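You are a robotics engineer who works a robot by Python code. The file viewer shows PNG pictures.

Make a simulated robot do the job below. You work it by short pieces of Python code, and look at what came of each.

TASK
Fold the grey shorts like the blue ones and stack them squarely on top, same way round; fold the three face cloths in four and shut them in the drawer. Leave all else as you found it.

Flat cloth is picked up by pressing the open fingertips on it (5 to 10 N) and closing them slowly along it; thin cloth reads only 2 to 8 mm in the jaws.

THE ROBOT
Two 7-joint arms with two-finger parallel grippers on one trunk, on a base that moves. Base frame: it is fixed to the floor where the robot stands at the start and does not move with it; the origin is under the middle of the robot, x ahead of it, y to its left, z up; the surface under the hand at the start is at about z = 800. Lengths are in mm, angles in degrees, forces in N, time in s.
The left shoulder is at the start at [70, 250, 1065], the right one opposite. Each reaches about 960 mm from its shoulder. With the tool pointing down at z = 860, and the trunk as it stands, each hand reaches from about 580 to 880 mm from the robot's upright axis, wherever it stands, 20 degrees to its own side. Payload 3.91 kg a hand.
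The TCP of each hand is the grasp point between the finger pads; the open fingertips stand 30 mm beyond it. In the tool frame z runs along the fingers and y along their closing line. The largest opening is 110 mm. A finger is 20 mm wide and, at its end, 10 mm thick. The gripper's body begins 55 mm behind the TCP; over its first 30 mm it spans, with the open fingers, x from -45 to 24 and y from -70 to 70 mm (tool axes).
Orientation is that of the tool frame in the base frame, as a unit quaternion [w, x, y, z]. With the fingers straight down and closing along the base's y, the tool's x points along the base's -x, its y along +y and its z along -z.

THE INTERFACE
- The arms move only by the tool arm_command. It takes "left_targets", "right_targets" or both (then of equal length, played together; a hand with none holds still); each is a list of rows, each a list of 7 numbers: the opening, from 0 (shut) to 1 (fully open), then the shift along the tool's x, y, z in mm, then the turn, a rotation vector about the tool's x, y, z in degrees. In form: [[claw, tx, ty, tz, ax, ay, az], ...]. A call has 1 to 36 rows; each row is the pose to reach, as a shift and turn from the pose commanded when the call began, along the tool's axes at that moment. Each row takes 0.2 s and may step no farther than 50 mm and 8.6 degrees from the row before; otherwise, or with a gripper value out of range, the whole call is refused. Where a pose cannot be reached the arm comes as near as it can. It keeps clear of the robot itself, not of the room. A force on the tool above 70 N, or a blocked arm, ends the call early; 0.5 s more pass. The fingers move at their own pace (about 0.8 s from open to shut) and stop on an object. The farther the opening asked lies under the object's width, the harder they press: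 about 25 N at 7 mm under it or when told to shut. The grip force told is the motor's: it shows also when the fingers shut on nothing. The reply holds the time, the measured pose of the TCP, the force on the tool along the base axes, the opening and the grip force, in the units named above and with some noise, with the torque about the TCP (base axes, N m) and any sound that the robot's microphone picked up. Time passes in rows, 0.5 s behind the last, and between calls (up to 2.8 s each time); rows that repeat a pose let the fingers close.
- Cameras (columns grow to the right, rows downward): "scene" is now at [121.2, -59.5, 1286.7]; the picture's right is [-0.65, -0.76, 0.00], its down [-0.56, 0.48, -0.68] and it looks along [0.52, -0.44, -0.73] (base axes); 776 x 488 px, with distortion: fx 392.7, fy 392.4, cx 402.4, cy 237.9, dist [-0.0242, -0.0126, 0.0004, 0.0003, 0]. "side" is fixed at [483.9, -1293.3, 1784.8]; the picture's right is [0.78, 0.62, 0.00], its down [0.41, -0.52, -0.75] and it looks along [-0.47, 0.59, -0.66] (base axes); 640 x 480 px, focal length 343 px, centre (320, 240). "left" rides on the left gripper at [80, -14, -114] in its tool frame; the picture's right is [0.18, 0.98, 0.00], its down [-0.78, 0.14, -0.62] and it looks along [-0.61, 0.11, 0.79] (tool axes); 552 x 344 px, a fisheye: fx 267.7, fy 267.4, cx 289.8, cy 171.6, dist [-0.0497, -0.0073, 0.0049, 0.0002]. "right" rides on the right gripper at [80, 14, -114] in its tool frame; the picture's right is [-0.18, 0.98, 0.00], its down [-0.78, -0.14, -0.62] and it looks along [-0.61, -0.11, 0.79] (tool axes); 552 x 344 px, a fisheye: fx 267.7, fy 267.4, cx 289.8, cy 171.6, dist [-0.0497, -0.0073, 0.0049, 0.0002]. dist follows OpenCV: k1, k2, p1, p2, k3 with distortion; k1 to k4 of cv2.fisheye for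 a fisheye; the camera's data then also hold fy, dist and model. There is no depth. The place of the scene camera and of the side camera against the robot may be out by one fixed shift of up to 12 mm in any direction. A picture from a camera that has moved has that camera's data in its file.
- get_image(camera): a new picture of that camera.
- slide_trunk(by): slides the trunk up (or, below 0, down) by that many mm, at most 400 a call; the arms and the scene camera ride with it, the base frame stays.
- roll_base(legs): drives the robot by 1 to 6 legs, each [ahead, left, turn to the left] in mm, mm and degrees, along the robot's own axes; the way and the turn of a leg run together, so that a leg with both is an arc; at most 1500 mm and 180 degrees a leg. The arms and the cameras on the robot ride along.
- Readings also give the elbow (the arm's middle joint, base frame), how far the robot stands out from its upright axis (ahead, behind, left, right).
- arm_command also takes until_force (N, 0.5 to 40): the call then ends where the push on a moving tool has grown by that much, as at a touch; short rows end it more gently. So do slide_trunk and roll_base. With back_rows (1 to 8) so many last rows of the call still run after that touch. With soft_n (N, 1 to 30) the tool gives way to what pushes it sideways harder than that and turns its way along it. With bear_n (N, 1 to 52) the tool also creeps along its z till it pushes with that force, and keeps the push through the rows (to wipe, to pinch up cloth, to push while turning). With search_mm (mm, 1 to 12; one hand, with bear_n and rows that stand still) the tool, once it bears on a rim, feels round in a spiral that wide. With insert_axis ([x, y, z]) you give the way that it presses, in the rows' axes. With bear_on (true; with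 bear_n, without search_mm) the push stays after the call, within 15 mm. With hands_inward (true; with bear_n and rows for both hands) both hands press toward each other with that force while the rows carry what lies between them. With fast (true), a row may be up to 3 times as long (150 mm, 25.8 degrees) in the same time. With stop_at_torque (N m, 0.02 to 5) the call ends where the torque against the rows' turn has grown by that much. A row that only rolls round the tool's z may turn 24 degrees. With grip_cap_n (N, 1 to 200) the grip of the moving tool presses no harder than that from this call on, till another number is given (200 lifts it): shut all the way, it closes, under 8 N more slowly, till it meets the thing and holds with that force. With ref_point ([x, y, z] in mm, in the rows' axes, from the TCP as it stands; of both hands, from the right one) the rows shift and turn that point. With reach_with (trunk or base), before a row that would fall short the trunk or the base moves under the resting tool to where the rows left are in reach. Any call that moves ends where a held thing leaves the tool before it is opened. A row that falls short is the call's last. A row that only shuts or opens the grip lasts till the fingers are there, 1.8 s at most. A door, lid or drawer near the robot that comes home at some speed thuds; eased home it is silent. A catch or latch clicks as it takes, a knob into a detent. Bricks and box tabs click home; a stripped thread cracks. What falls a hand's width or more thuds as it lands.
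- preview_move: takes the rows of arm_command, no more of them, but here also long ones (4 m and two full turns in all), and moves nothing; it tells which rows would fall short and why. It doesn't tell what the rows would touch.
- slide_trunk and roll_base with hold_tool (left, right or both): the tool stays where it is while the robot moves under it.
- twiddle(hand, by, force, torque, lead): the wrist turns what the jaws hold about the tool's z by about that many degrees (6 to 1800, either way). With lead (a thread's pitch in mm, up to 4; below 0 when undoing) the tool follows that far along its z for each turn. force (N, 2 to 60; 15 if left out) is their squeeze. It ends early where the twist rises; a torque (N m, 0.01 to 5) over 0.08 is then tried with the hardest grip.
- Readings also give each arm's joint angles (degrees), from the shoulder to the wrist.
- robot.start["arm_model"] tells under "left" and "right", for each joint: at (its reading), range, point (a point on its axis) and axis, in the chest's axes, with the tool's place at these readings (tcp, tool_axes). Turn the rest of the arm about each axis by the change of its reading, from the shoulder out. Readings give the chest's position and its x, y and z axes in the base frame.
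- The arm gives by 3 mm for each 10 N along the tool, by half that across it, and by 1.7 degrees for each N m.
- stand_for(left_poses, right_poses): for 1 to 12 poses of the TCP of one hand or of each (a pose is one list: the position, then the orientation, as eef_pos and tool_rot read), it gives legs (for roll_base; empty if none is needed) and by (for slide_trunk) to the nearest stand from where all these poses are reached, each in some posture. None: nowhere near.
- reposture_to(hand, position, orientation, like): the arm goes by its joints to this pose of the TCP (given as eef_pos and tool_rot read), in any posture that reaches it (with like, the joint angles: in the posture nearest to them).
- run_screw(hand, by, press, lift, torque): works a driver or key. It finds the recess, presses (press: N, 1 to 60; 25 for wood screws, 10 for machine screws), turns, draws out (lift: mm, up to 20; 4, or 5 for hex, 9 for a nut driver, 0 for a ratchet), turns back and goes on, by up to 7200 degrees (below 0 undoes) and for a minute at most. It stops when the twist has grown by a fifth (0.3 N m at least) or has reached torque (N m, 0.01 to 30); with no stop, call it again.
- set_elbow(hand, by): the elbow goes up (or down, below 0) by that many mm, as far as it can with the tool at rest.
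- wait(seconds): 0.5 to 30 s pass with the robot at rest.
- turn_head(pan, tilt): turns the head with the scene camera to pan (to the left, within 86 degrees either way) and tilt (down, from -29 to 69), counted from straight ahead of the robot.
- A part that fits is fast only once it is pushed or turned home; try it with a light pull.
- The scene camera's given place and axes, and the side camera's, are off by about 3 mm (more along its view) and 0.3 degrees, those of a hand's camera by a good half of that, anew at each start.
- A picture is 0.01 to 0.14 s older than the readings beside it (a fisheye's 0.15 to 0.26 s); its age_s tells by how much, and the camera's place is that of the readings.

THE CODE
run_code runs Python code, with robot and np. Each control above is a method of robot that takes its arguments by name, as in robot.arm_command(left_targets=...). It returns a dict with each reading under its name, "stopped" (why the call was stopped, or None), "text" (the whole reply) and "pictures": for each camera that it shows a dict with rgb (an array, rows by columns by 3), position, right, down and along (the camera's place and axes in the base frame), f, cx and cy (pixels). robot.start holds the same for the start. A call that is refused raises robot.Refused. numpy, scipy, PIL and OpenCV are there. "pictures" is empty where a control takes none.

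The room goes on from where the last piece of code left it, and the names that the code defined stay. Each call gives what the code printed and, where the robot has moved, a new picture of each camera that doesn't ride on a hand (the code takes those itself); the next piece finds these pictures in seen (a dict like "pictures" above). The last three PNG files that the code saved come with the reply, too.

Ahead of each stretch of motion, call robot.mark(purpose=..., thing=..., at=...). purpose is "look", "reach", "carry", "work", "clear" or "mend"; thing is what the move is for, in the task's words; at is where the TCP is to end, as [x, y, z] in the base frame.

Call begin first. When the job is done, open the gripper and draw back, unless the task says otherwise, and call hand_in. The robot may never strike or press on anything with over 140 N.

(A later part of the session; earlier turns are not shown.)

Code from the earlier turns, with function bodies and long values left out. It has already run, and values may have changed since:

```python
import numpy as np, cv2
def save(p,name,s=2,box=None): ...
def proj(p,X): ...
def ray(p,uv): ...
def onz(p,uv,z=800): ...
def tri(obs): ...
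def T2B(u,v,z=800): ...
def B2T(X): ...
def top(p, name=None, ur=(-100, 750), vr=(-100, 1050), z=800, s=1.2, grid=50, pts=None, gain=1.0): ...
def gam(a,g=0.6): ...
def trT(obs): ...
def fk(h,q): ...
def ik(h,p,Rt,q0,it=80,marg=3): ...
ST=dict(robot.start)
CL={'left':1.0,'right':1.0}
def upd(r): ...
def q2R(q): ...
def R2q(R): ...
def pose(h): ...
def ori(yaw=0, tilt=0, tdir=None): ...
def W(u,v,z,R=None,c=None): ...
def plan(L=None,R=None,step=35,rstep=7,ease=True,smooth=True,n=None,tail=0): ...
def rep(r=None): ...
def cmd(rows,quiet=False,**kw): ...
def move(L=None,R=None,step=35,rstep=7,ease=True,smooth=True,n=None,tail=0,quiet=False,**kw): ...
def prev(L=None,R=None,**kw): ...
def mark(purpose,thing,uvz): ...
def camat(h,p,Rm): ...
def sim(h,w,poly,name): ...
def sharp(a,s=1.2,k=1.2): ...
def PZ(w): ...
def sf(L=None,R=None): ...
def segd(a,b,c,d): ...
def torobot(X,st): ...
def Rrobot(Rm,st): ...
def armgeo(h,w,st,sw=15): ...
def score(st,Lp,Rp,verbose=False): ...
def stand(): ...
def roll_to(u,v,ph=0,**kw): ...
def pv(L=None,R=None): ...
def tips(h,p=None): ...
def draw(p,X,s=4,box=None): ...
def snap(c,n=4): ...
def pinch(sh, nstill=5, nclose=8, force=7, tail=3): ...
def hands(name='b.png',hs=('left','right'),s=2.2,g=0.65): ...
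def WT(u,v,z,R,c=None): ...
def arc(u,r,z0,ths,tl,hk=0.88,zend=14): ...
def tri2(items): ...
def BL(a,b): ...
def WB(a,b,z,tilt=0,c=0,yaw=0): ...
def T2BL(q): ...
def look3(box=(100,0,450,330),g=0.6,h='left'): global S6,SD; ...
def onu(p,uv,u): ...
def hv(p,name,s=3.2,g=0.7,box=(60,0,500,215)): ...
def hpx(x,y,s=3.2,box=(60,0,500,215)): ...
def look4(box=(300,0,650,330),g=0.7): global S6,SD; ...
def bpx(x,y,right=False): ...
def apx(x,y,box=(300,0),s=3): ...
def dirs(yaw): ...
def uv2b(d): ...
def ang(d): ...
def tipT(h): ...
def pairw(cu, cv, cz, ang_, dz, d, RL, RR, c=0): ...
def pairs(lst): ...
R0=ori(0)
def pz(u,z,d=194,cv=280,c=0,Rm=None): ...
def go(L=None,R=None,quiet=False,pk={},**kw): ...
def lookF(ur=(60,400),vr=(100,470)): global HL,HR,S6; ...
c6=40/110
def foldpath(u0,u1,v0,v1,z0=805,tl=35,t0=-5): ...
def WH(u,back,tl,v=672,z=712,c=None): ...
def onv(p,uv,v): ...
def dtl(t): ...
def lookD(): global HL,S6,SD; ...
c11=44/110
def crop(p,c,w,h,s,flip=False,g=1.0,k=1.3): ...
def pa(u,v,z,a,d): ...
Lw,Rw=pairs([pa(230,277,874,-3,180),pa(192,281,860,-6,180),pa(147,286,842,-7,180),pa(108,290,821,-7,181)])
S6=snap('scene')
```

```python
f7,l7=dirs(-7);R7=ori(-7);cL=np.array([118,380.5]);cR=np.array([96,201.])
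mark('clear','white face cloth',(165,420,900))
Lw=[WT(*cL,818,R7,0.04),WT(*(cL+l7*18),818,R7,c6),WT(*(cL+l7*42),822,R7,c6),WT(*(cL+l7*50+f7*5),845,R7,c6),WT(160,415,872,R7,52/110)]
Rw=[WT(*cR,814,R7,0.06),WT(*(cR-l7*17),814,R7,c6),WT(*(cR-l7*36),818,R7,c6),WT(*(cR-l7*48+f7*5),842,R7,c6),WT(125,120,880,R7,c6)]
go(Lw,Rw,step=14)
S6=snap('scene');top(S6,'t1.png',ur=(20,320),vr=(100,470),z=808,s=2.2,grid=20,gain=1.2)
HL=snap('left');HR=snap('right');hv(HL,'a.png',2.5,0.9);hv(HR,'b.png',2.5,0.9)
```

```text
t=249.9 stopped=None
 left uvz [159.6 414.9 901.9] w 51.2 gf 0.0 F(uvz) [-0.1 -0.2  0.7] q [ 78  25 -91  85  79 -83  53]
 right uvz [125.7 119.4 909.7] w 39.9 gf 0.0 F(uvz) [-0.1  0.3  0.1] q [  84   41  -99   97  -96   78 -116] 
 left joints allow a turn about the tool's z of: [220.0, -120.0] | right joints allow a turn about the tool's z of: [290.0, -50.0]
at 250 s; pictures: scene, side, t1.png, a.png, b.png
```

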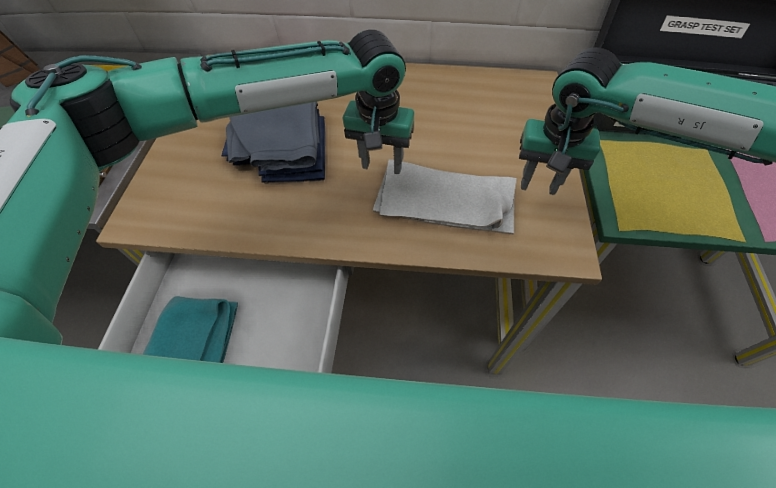

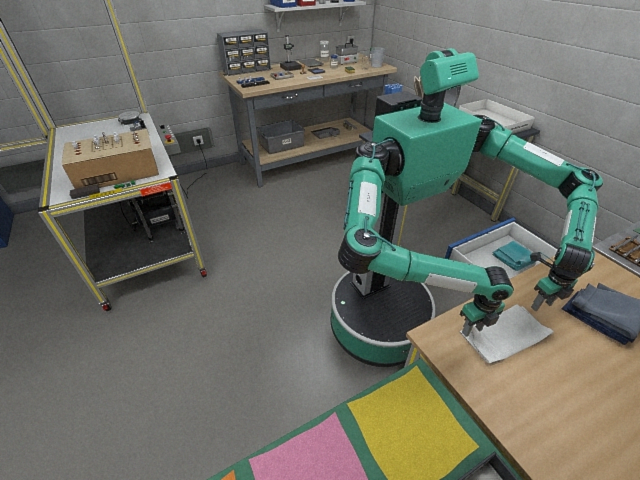

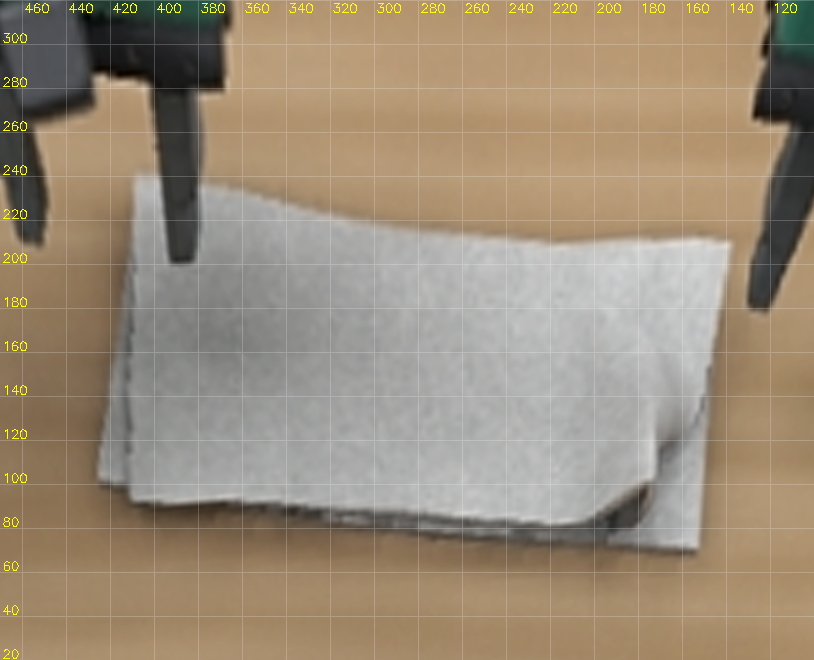

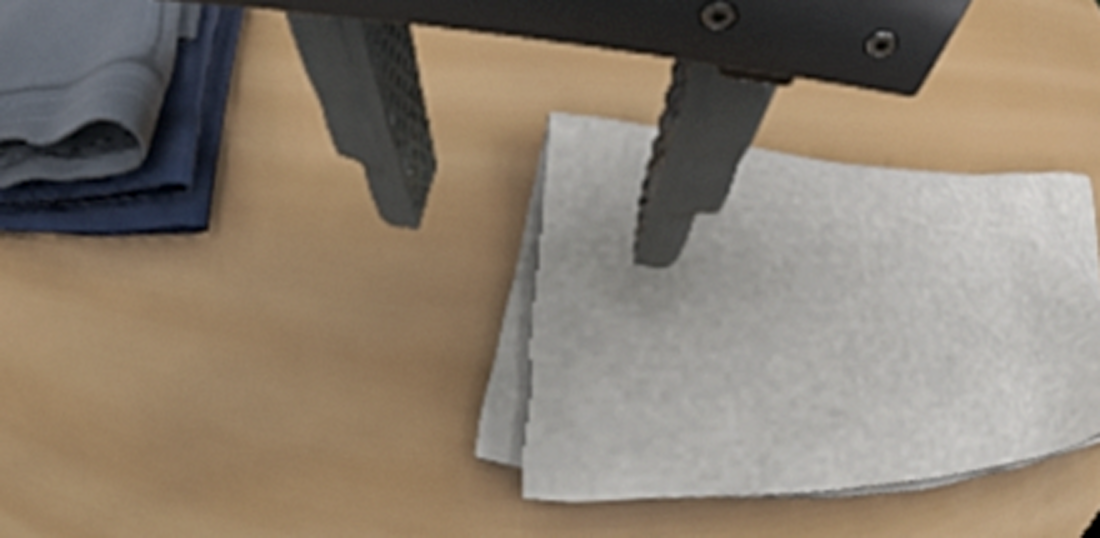

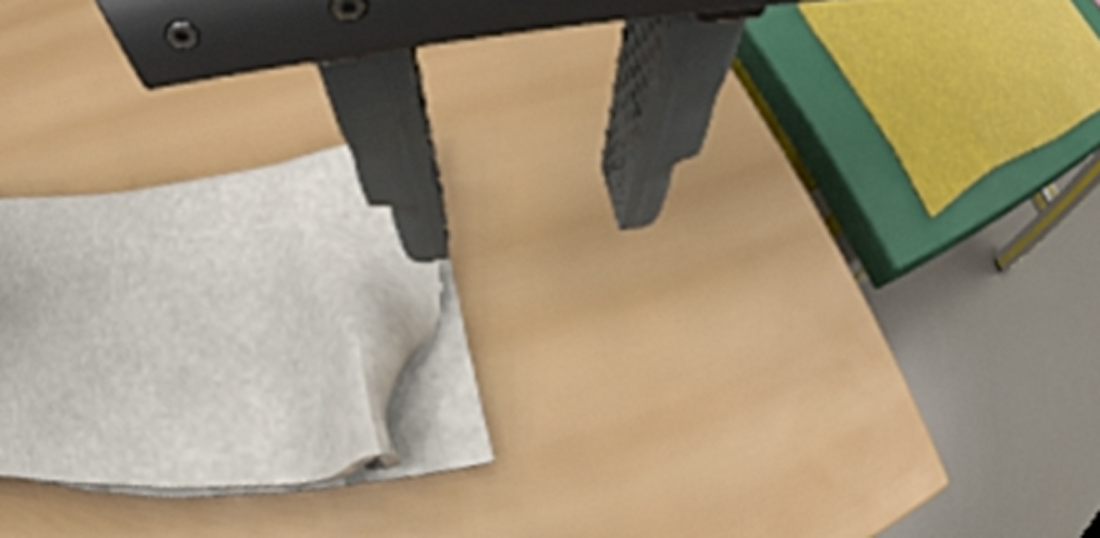

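```python
print(trT([(HR,hpx(385,458,2.5)),(S6,proj(S6,T2B(99,175,808))[0])]))
mark('mend','white face cloth',(90,184,836))
go(None,[WT(90,178,850,R7,c11),WT(90,184,830,R7,c11),WT(90,184,806,R7,c11)],step=18,quiet=True)
go(None,[WT(90,188,806,R7,0.06)],n=4,tail=2)
hands(g=0.9,hs=('right',))
```

```text
(array([ 83.5, 177.5, 826.5]), array([2.8, 2.8]))
t=253.3 stopped=None
 left uvz [159.7 415.6 901.7] w 51.2 gf 0.1 F(uvz) [ 0.1 -0.2  0.8] q [ 78  25 -91  85  79 -83  53]
 right uvz [ 89.9 187.9 835.8] w 7.1 gf 3.2 F(uvz) [0.1 0.2 0. ] q [  78   33 -102   97 -103   72 -106] 
 right joints allow a turn about the tool's z of: [310.0, -60.0]
at 253 s; pictures: scene, side, b.png
```

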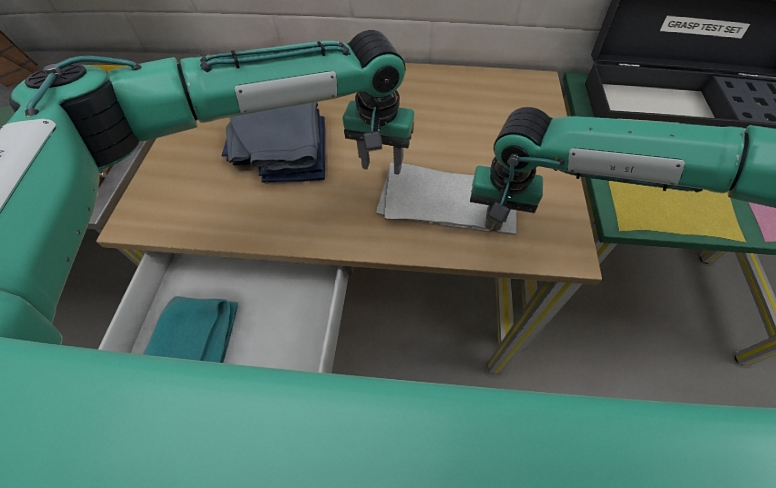

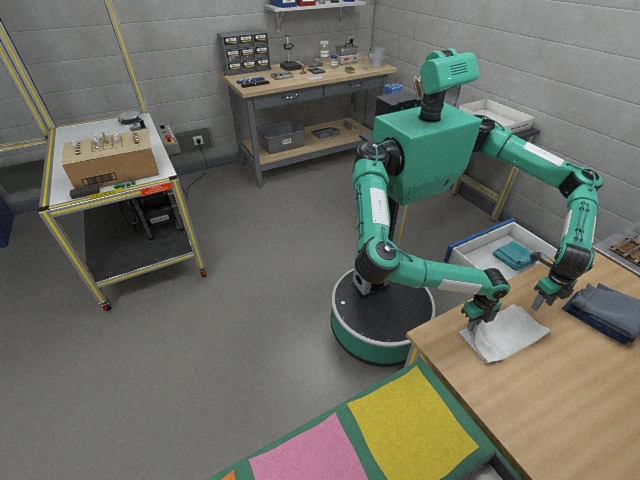

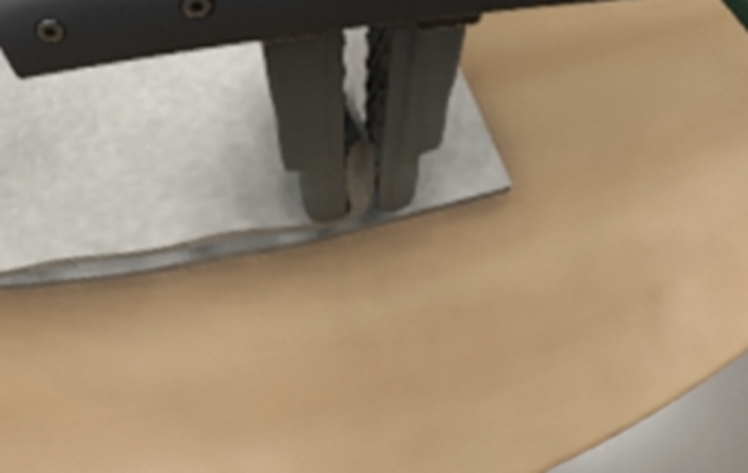

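```python
lookF()
print(tipT('left'),tipT('right'),CL)
S6=snap('scene');save(gam(S6['rgb'],0.8),'a.png',1.6)
```

```text
[159.70114451 415.49624363 871.70023978] [ 89.99116912 187.99584081 805.80011991] {'left': 0.473, 'right': 0.06}
at 253 s; pictures: t1.png, b.png, a.png
```

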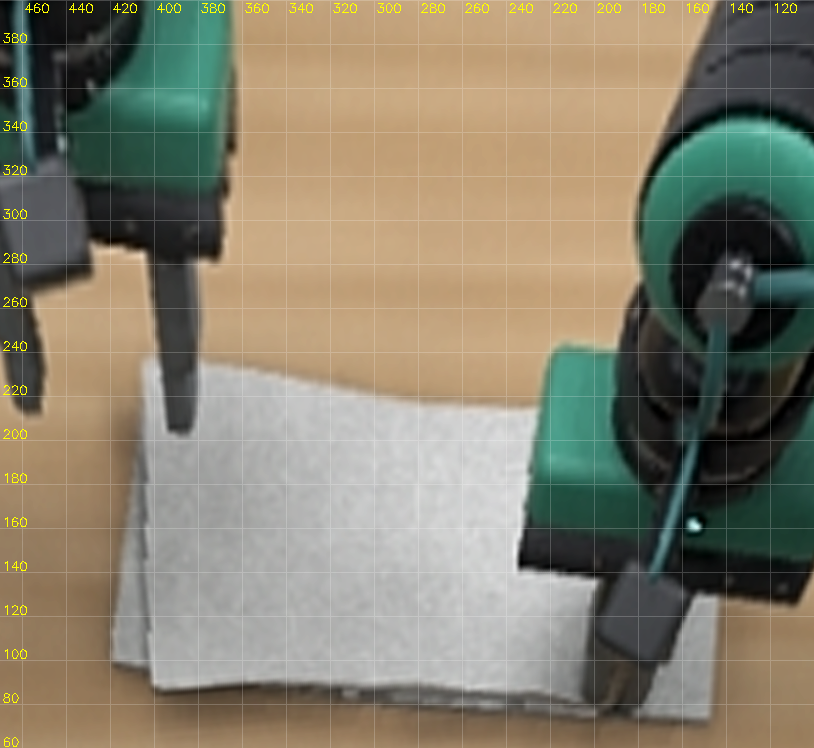

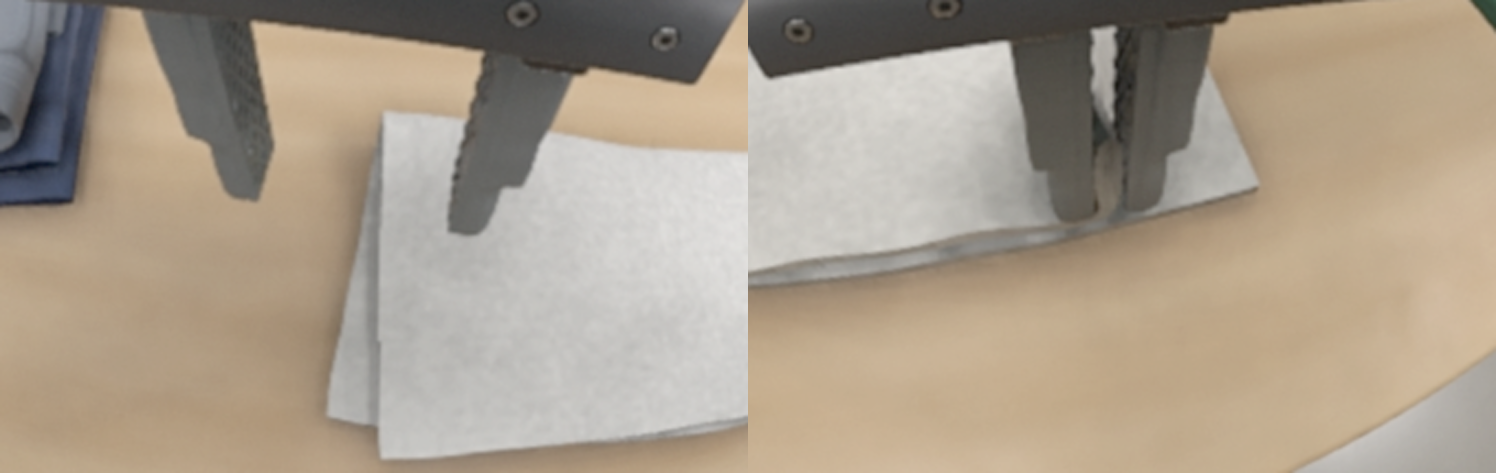

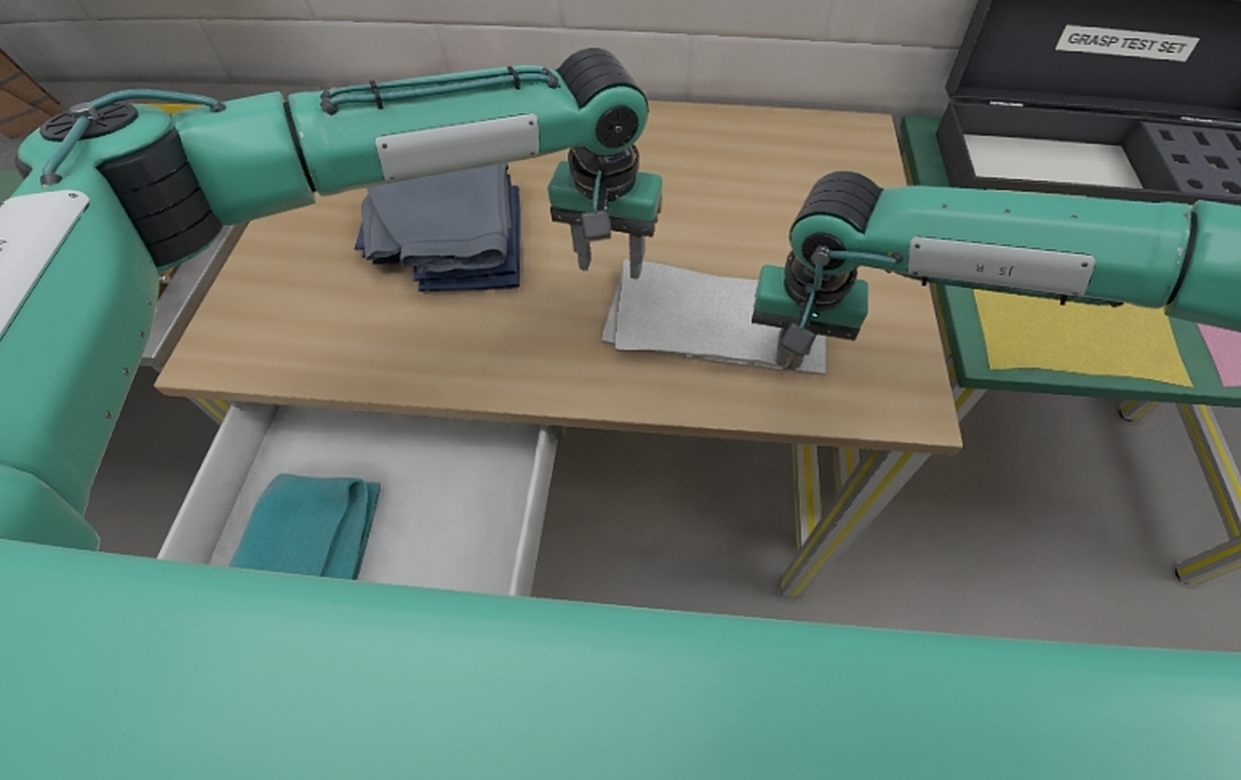

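```python
mark('mend','white face cloth',(90,188,875))
go(R=[WT(90,188,845,R7,0.05)],step=15)
print(ST['right_gripper_width'] if 'right_gripper_width' in ST else [k for k in ST])
lookF()
```

```text
t=254.6 stopped=None
 left uvz [159.7 415.6 901.8] w 51.2 gf 0.1 F(uvz) [-0.  -0.4  1. ] q [ 78  25 -91  85  79 -83  53]
 right uvz [ 90.1 187.8 875.2] w 7.1 gf 4.1 F(uvz) [ 0.2  0.1 -0.4] q [  81   34 -101  100 -101   76 -106] 
 right joints allow a turn about the tool's z of: [280.0, -60.0]
['stopped', 'text', 't', 'left_eef_pos', 'left_tool_rot', 'left_ft_force', 'left_moment', 'left_width', 'left_grasp_force', 'left_joint angles', 'left_elbow', 'right_eef_pos', 'right_tool_rot', 'right_ft_force', 'right_moment', 'right_width', 'right_grasp_force', 'right_joint angles', 'right_elbow', 'trunk travel left (down, up)', 'robot x, y, heading', 'stands out', 'chest position', 'chest axes', 'head pan, tilt', 'pictures', 'arm_model', "left joints allow a turn about the tool's z of", "right joints allow a turn about the tool's z of", 'stopped in row 7 (left hand)', 'left_mean force', 'right_mean force', 'stopped in row 6 (left hand)', 'stopped in row 9 (right hand)', 'right hand out of reach, approached as far as the arm can', 'stopped in row 9 (left hand)']
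at 255 s; pictures: scene, side, t1.png, b.png
```

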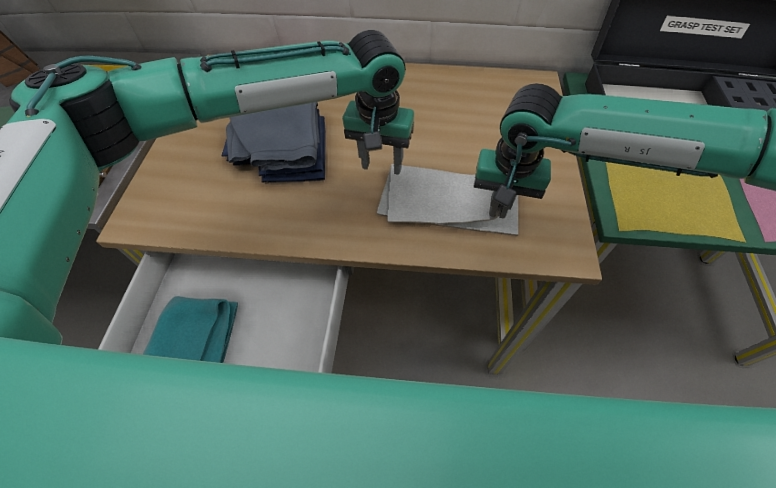

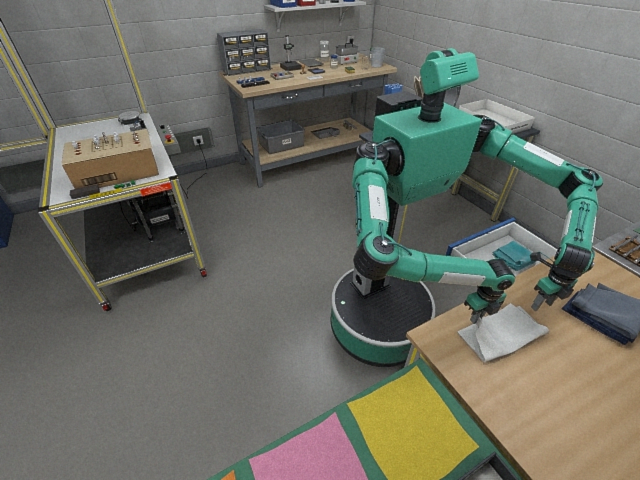

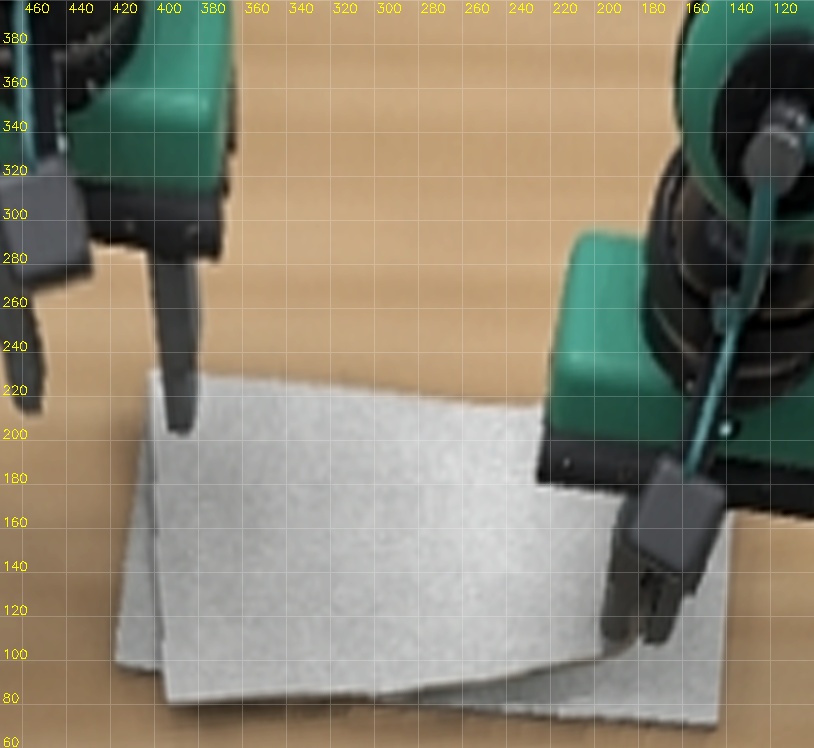

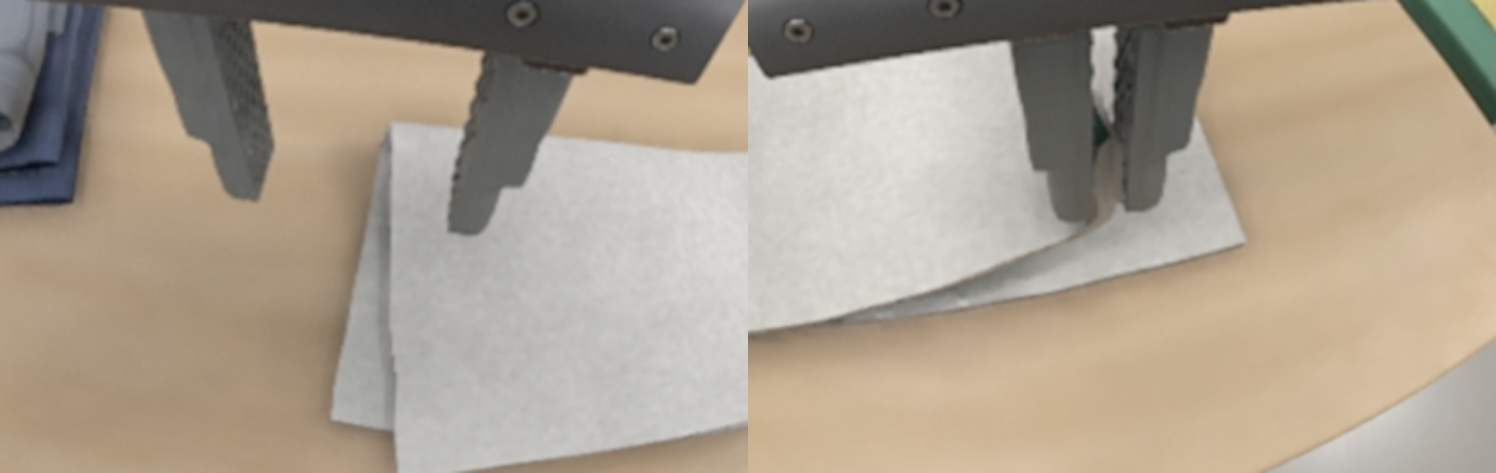

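```python
mark('clear','white face cloth',(92,167,875))
a=np.array([95,196.]);b=a-l7*27
go(R=[WT(a[0],a[1],843,R7,0.05),WT(b[0],b[1],843,R7,60/110)],step=10)
lookF()
```

```text
t=256.3 stopped=None
 left uvz [159.9 415.4 901.7] w 51.2 gf 0.0 F(uvz) [-0.3 -0.3  1. ] q [ 78  25 -91  85  79 -83  53]
 right uvz [ 91.9 169.2 873. ] w 60.3 gf 0.0 F(uvz) [0.2 0.1 0. ] q [  81   36 -101  100 -101   76 -108] 
 right joints allow a turn about the tool's z of: [280.0, -60.0]
at 256 s; pictures: scene, side, t1.png, b.png
```

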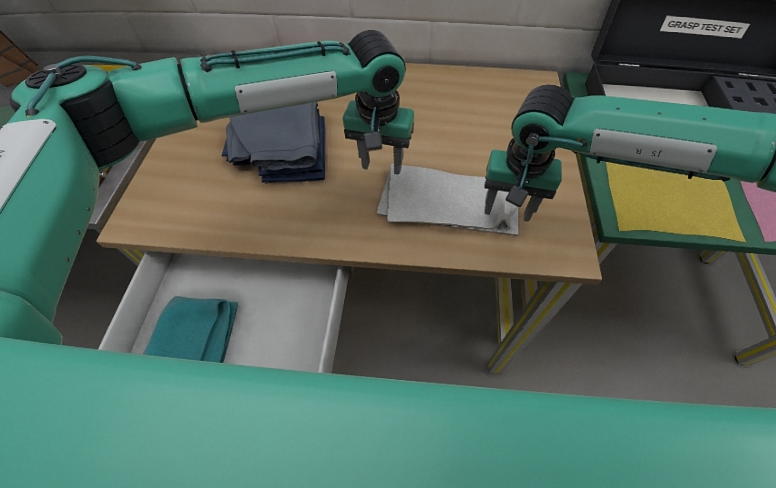

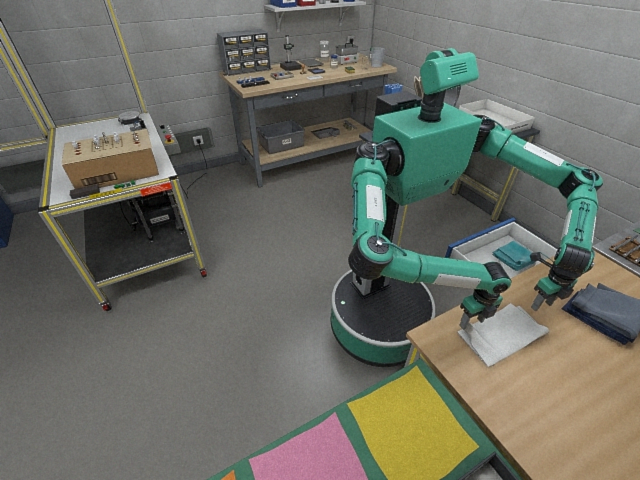

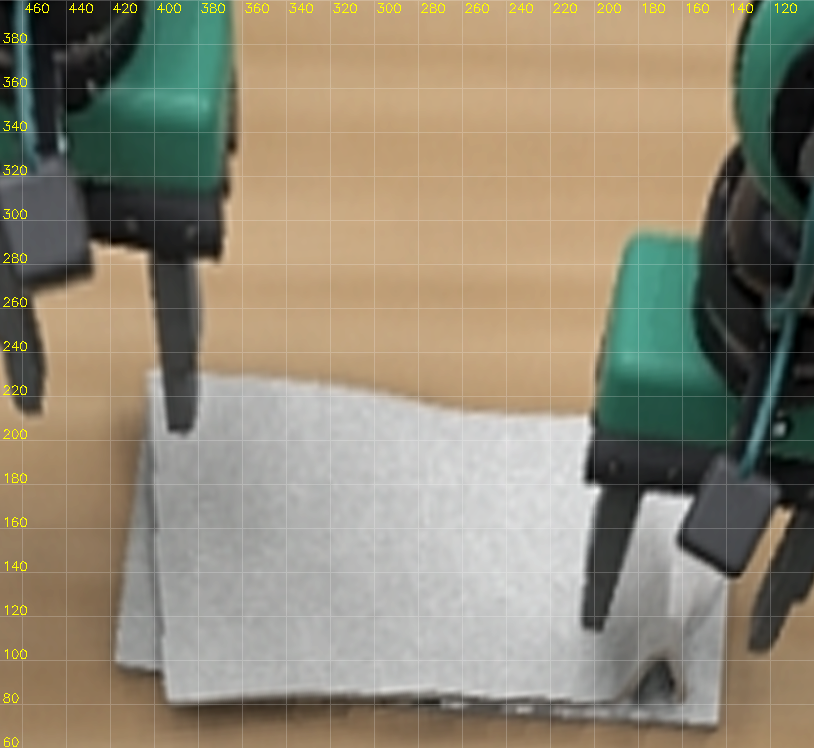

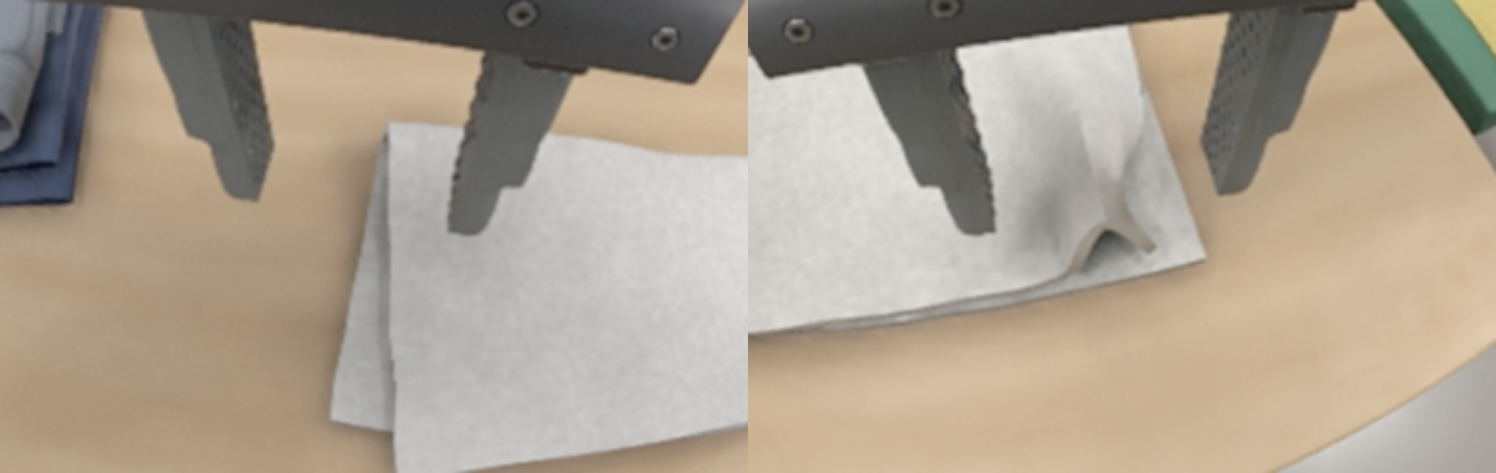

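```python
for nm,(x,y),z in [('lower near-right',(1205,261),803),('right edge far',(1130,27),808),('top edge',(1143,100),810),('tip',(1155,246),806)]:
    print(nm,np.round(B2T(onz(HR,np.array([bpx(x,y,True)]),z)),1))
for nm,(x,y),z in [('lower near-left',(331,418),803),('far left',(388,123),820),('top left edge',(393,350),810),('top left',(397,470),810)]:
    print(nm,np.round(B2T(onz(HL,np.array([bpx(x,y)]),z)),1))
SD=snap('side');save(gam(SD['rgb'],0.9),'c.png',8,(445,280,565,380))
hv(HR,'a.png',g=0.9)
```

```text
lower near-right [[ 71.3 137.6 803. ]]
right edge far [[176.4 128.7 808. ]]
top edge [[136.8 137.3 810. ]]
tip [[ 80.9 152.5 806. ]]
lower near-left [[100.  417.7 803. ]]
far left [[216.6 401.8 820. ]]
top left edge [[125.7 397.3 810. ]]
top left [[ 80.8 394.3 810. ]]
at 256 s; pictures: c.png, a.png
```

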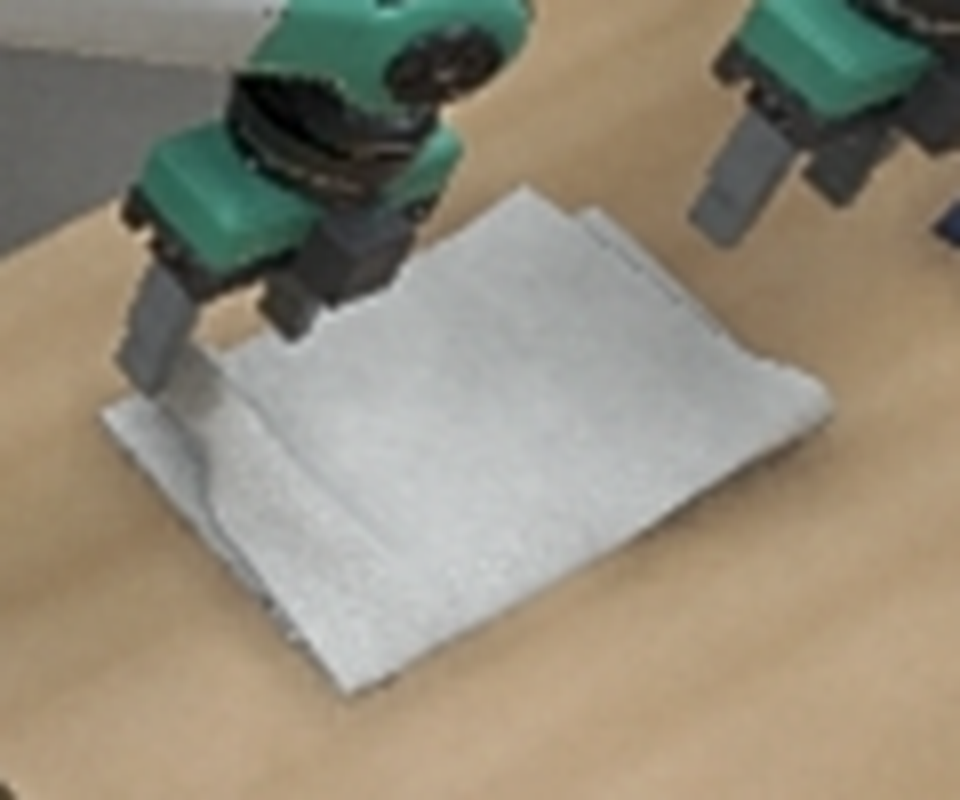

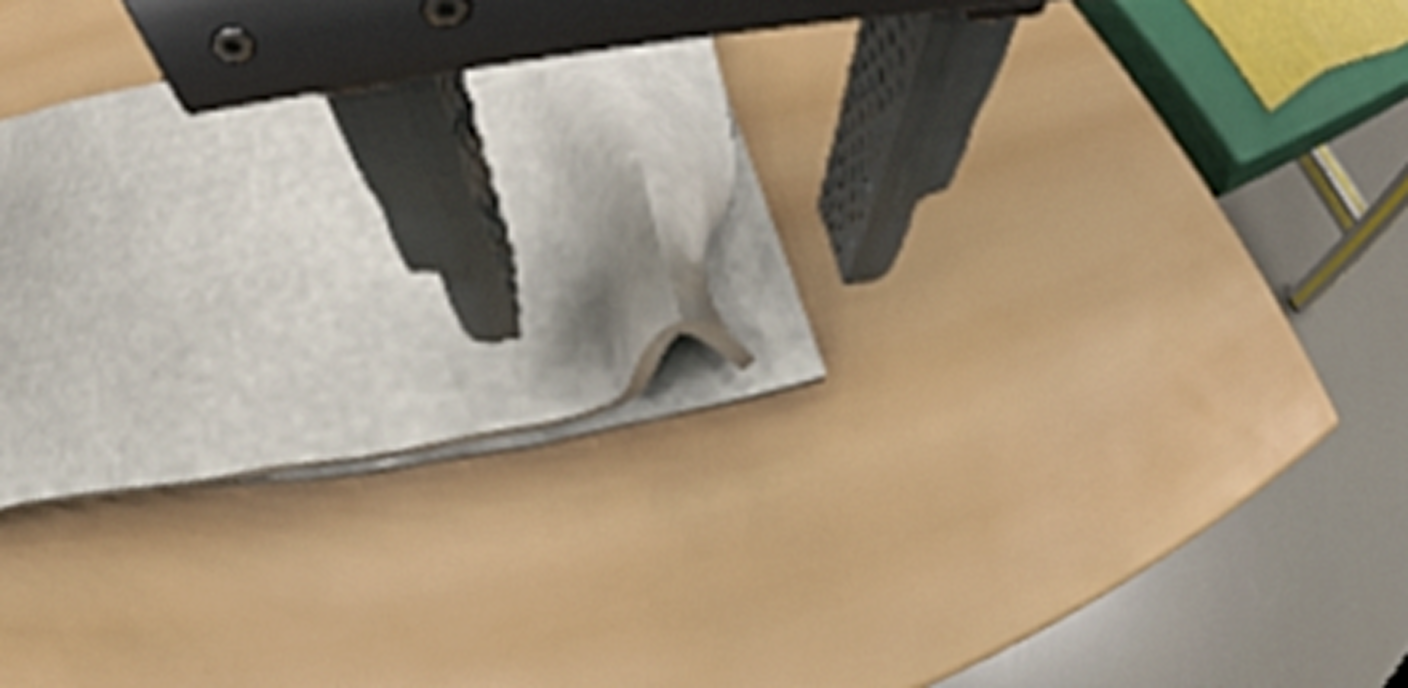

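```python
f5,l5=dirs(-5)
def RT(t,yaw=-5): return ori(yaw,t,yaw+90)   # t>0: fingers lean to the left
mark('reach','white face cloth',(142,151,835))
Lw=[W(140,500,950,ori(-3),c11),W(90,680,975,ori(5),c11),W(60,800,985,ori(15),c11)]
Rw=[WT(115,160,846,RT(3),56/110),WT(139,155,835,RT(7),54/110),WT(142,155,812,RT(8),54/110)]
go(L=Lw,R=Rw,step=45)
hands(hs=('right',));hv(HR,'a.png',g=0.9)
```

```text
t=259.7 stopped=None
 left uvz [ 58.7 799.3 984.6] w 44.1 gf 0.2 F(uvz) [-0.2 -0.2  1.2] q [ 81  75 -85 103  86 -86  44]
 right uvz [141.8 151.1 842.4] w 54.2 gf 0.1 F(uvz) [0.  0.2 0.3] q [  76   37  -98   90  -97   67 -122] 
 left joints allow a turn about the tool's z of: [210.0, -120.0] | right joints allow a turn about the tool's z of: [300.0, -50.0]
at 260 s; pictures: scene, side, b.png, a.png
```

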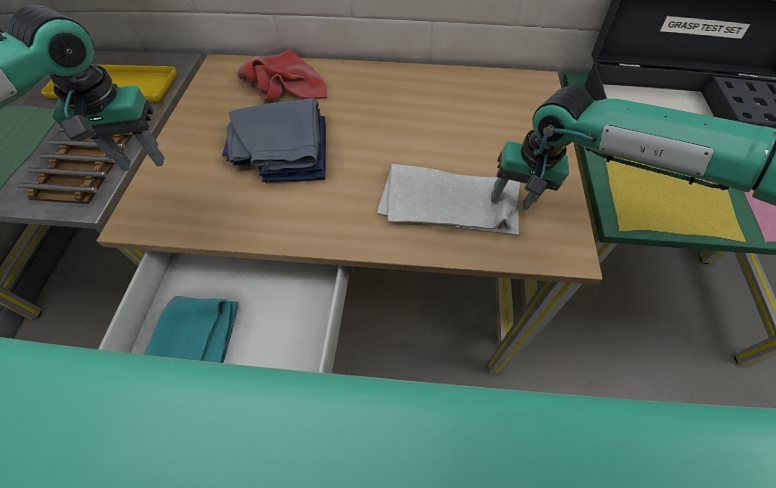

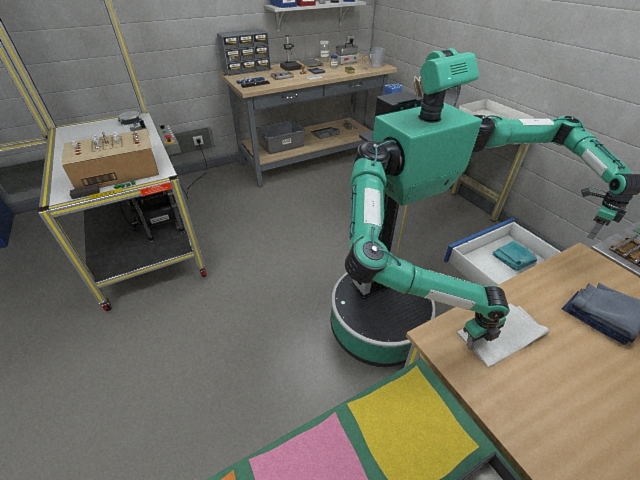

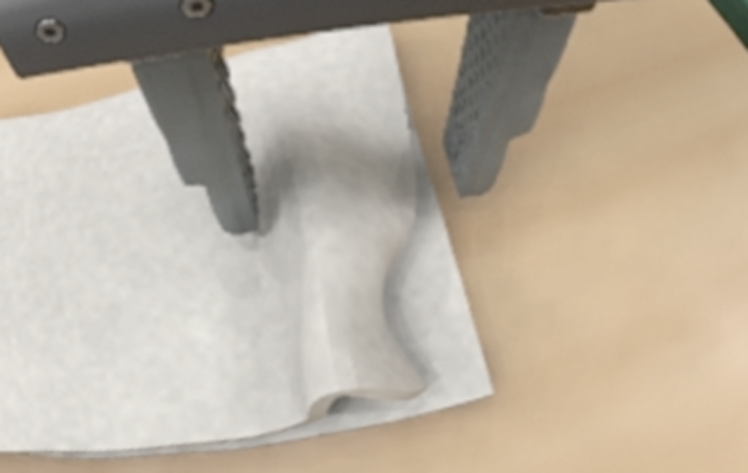

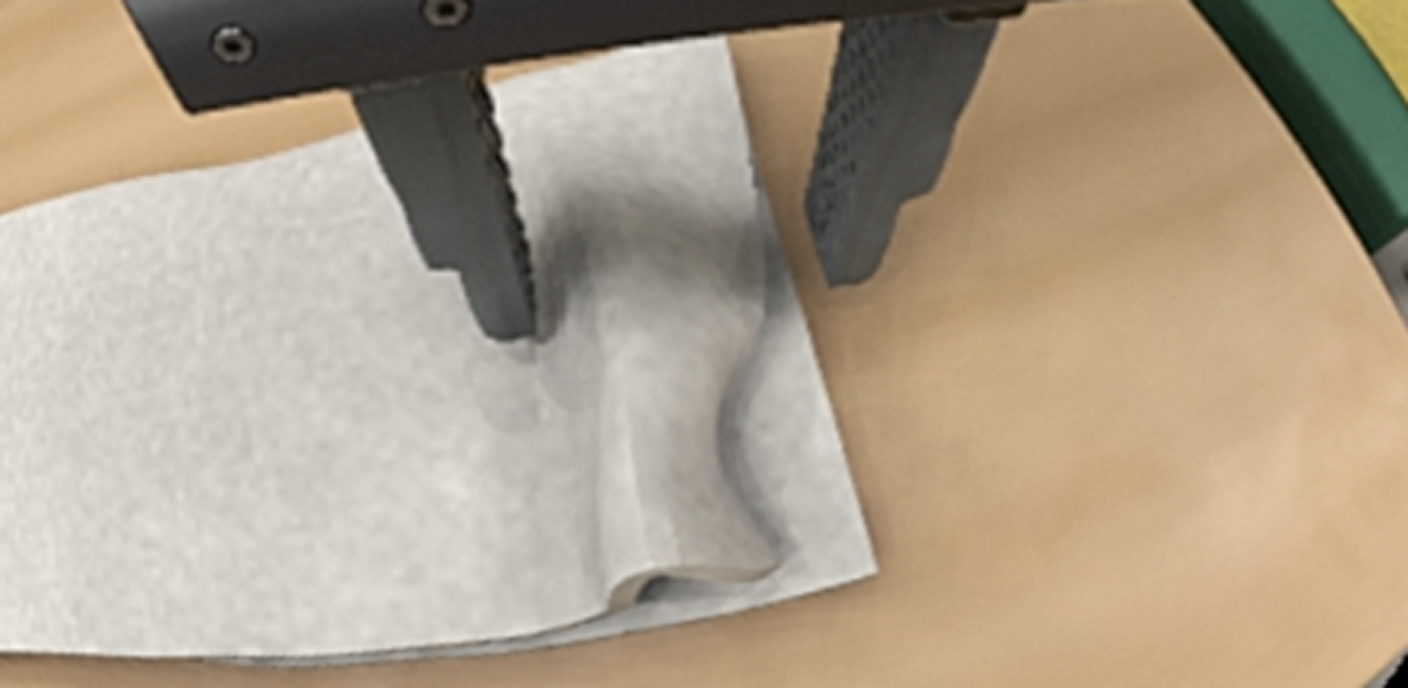

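```python
mark('reach','white face cloth',(144,172,831))
r=pinch({'right':uv2b(l5*21)},nstill=5,nclose=8,force=8)
print(tipT('right'))
hands(hs=('right',));hv(HR,'a.png',g=0.9)
```

```text
t=263.1 stopped=None
 left uvz [ 58.4 799.1 984.7] w 44.1 gf 0.1 F(uvz) [-0.2 -0.2  1.1] q [ 81  75 -85 103  86 -86  44]
 right uvz [144.7 173.4 830.2] w 10.7 gf 23.3 F(uvz) [ 0.4 -2.4  7.9] q [  75   34  -98   87  -98   66 -121] 
 right joints allow a turn about the tool's z of: [300.0, -50.0]
[145.21173702 177.62863628 800.50140112]
at 263 s; pictures: scene, side, b.png, a.png
```

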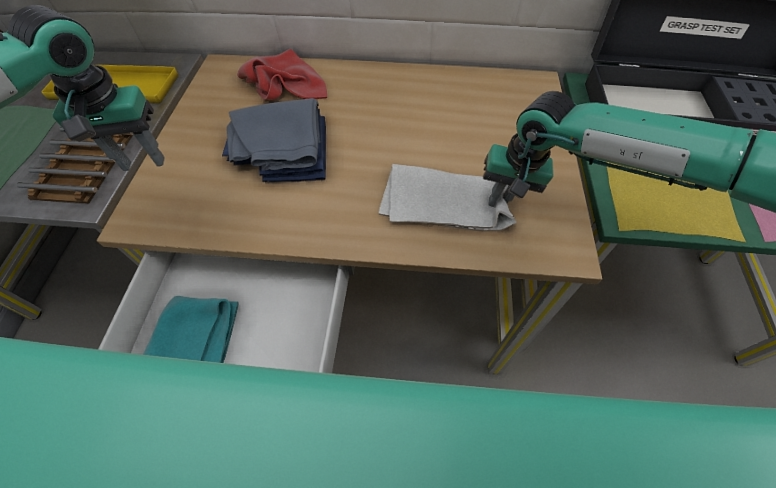

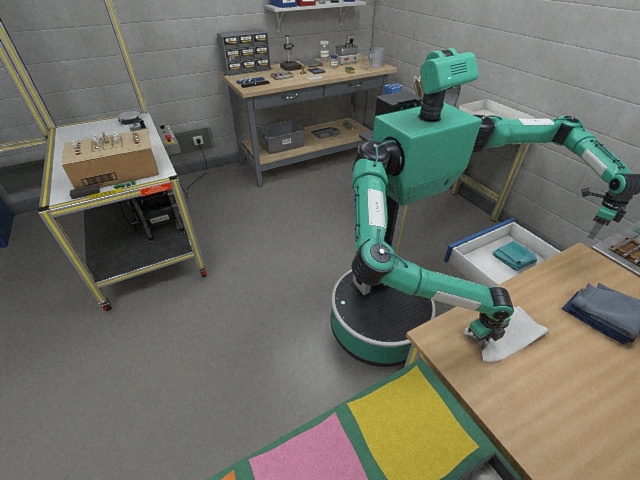

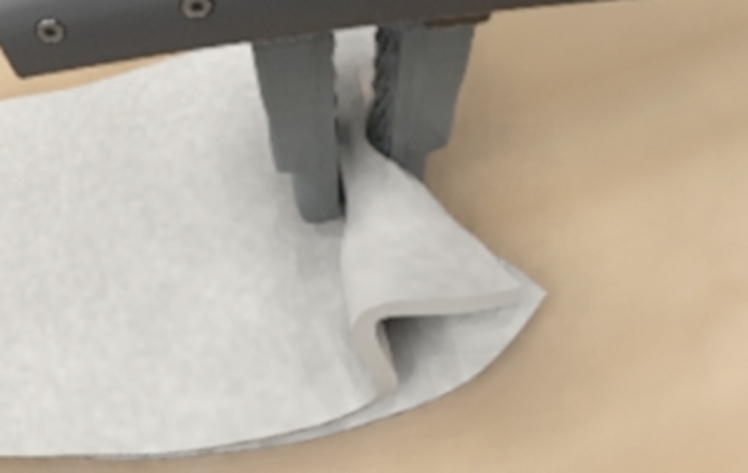

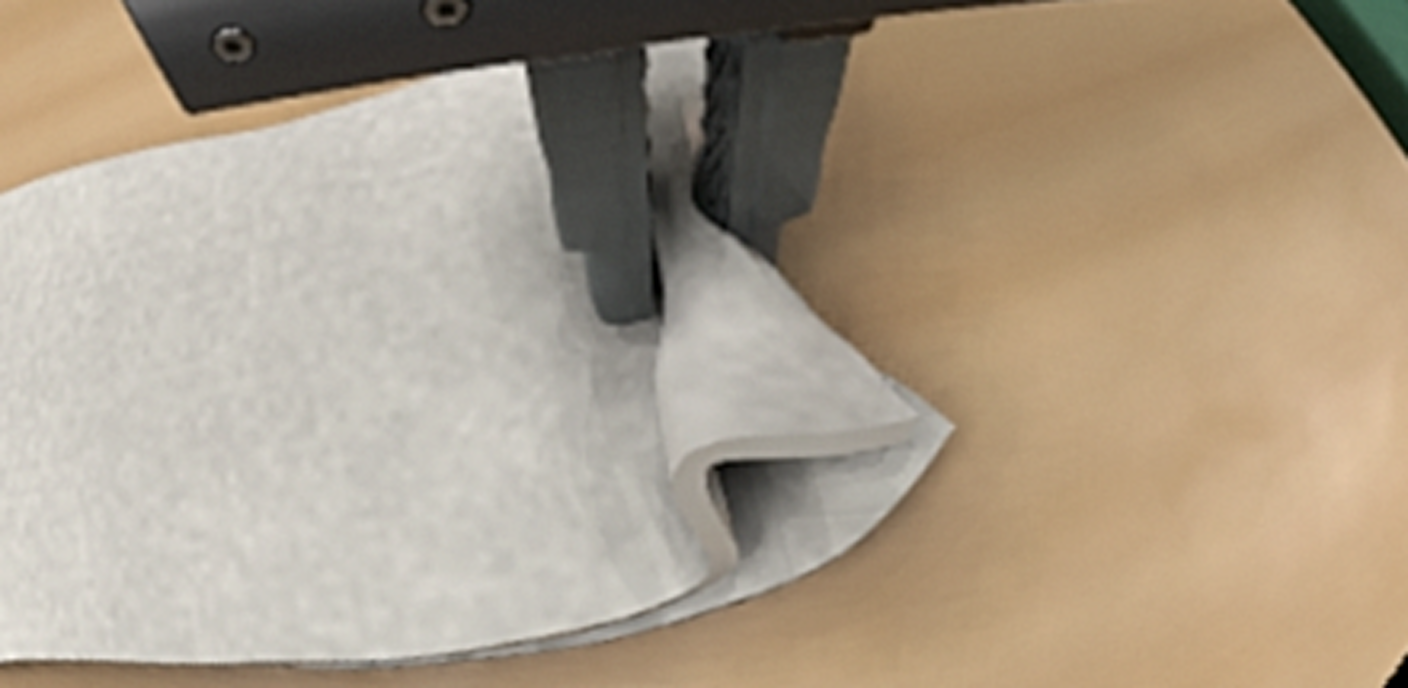

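```python
def foldp(p0,p1,yaw,z0=805,tl=35,t0=-5,sg=1):
    p0=np.array(p0,float);p1=np.array(p1,float);r=np.linalg.norm(p1-p0)/2;out=[]
    for x,hh in[(-0.9,0.3),(-0.5,0.68),(0,0.85),(0.4,0.68),(0.75,0.42),(1,0.2)]:
        f=(x+1)/2;q=p0+(p1-p0)*f;out.append(WT(q[0],q[1],z0+hh*r,ori(yaw,t0+(tl-t0)*f,yaw-90*sg),0))
    return out
mark('work','white face cloth',(162,393,850))
go(R=foldp((145,177.5),(161,376),-5),step=22)
print(tipT('right'))
lookF();SD=snap('side');save(gam(SD['rgb'],0.9),'c.png',8,(460,265,580,365))
```

```text
t=267.1 stopped=None
 left uvz [ 58.8 799.3 984.6] w 44.1 gf 0.1 F(uvz) [-0.6 -0.2  1.3] q [ 81  75 -85 103  86 -86  44]
 right uvz [161.5 394.3 845.6] w 8.4 gf 17.9 F(uvz) [ 0.2 -0.1 -0.6] q [  77  -20 -112   34 -100  101 -118] 
 right joints allow a turn about the tool's z of: [290.0, -50.0]
[159.90314639 376.98670438 821.1658281 ]
at 267 s; pictures: scene, side, t1.png, b.png, c.png
```

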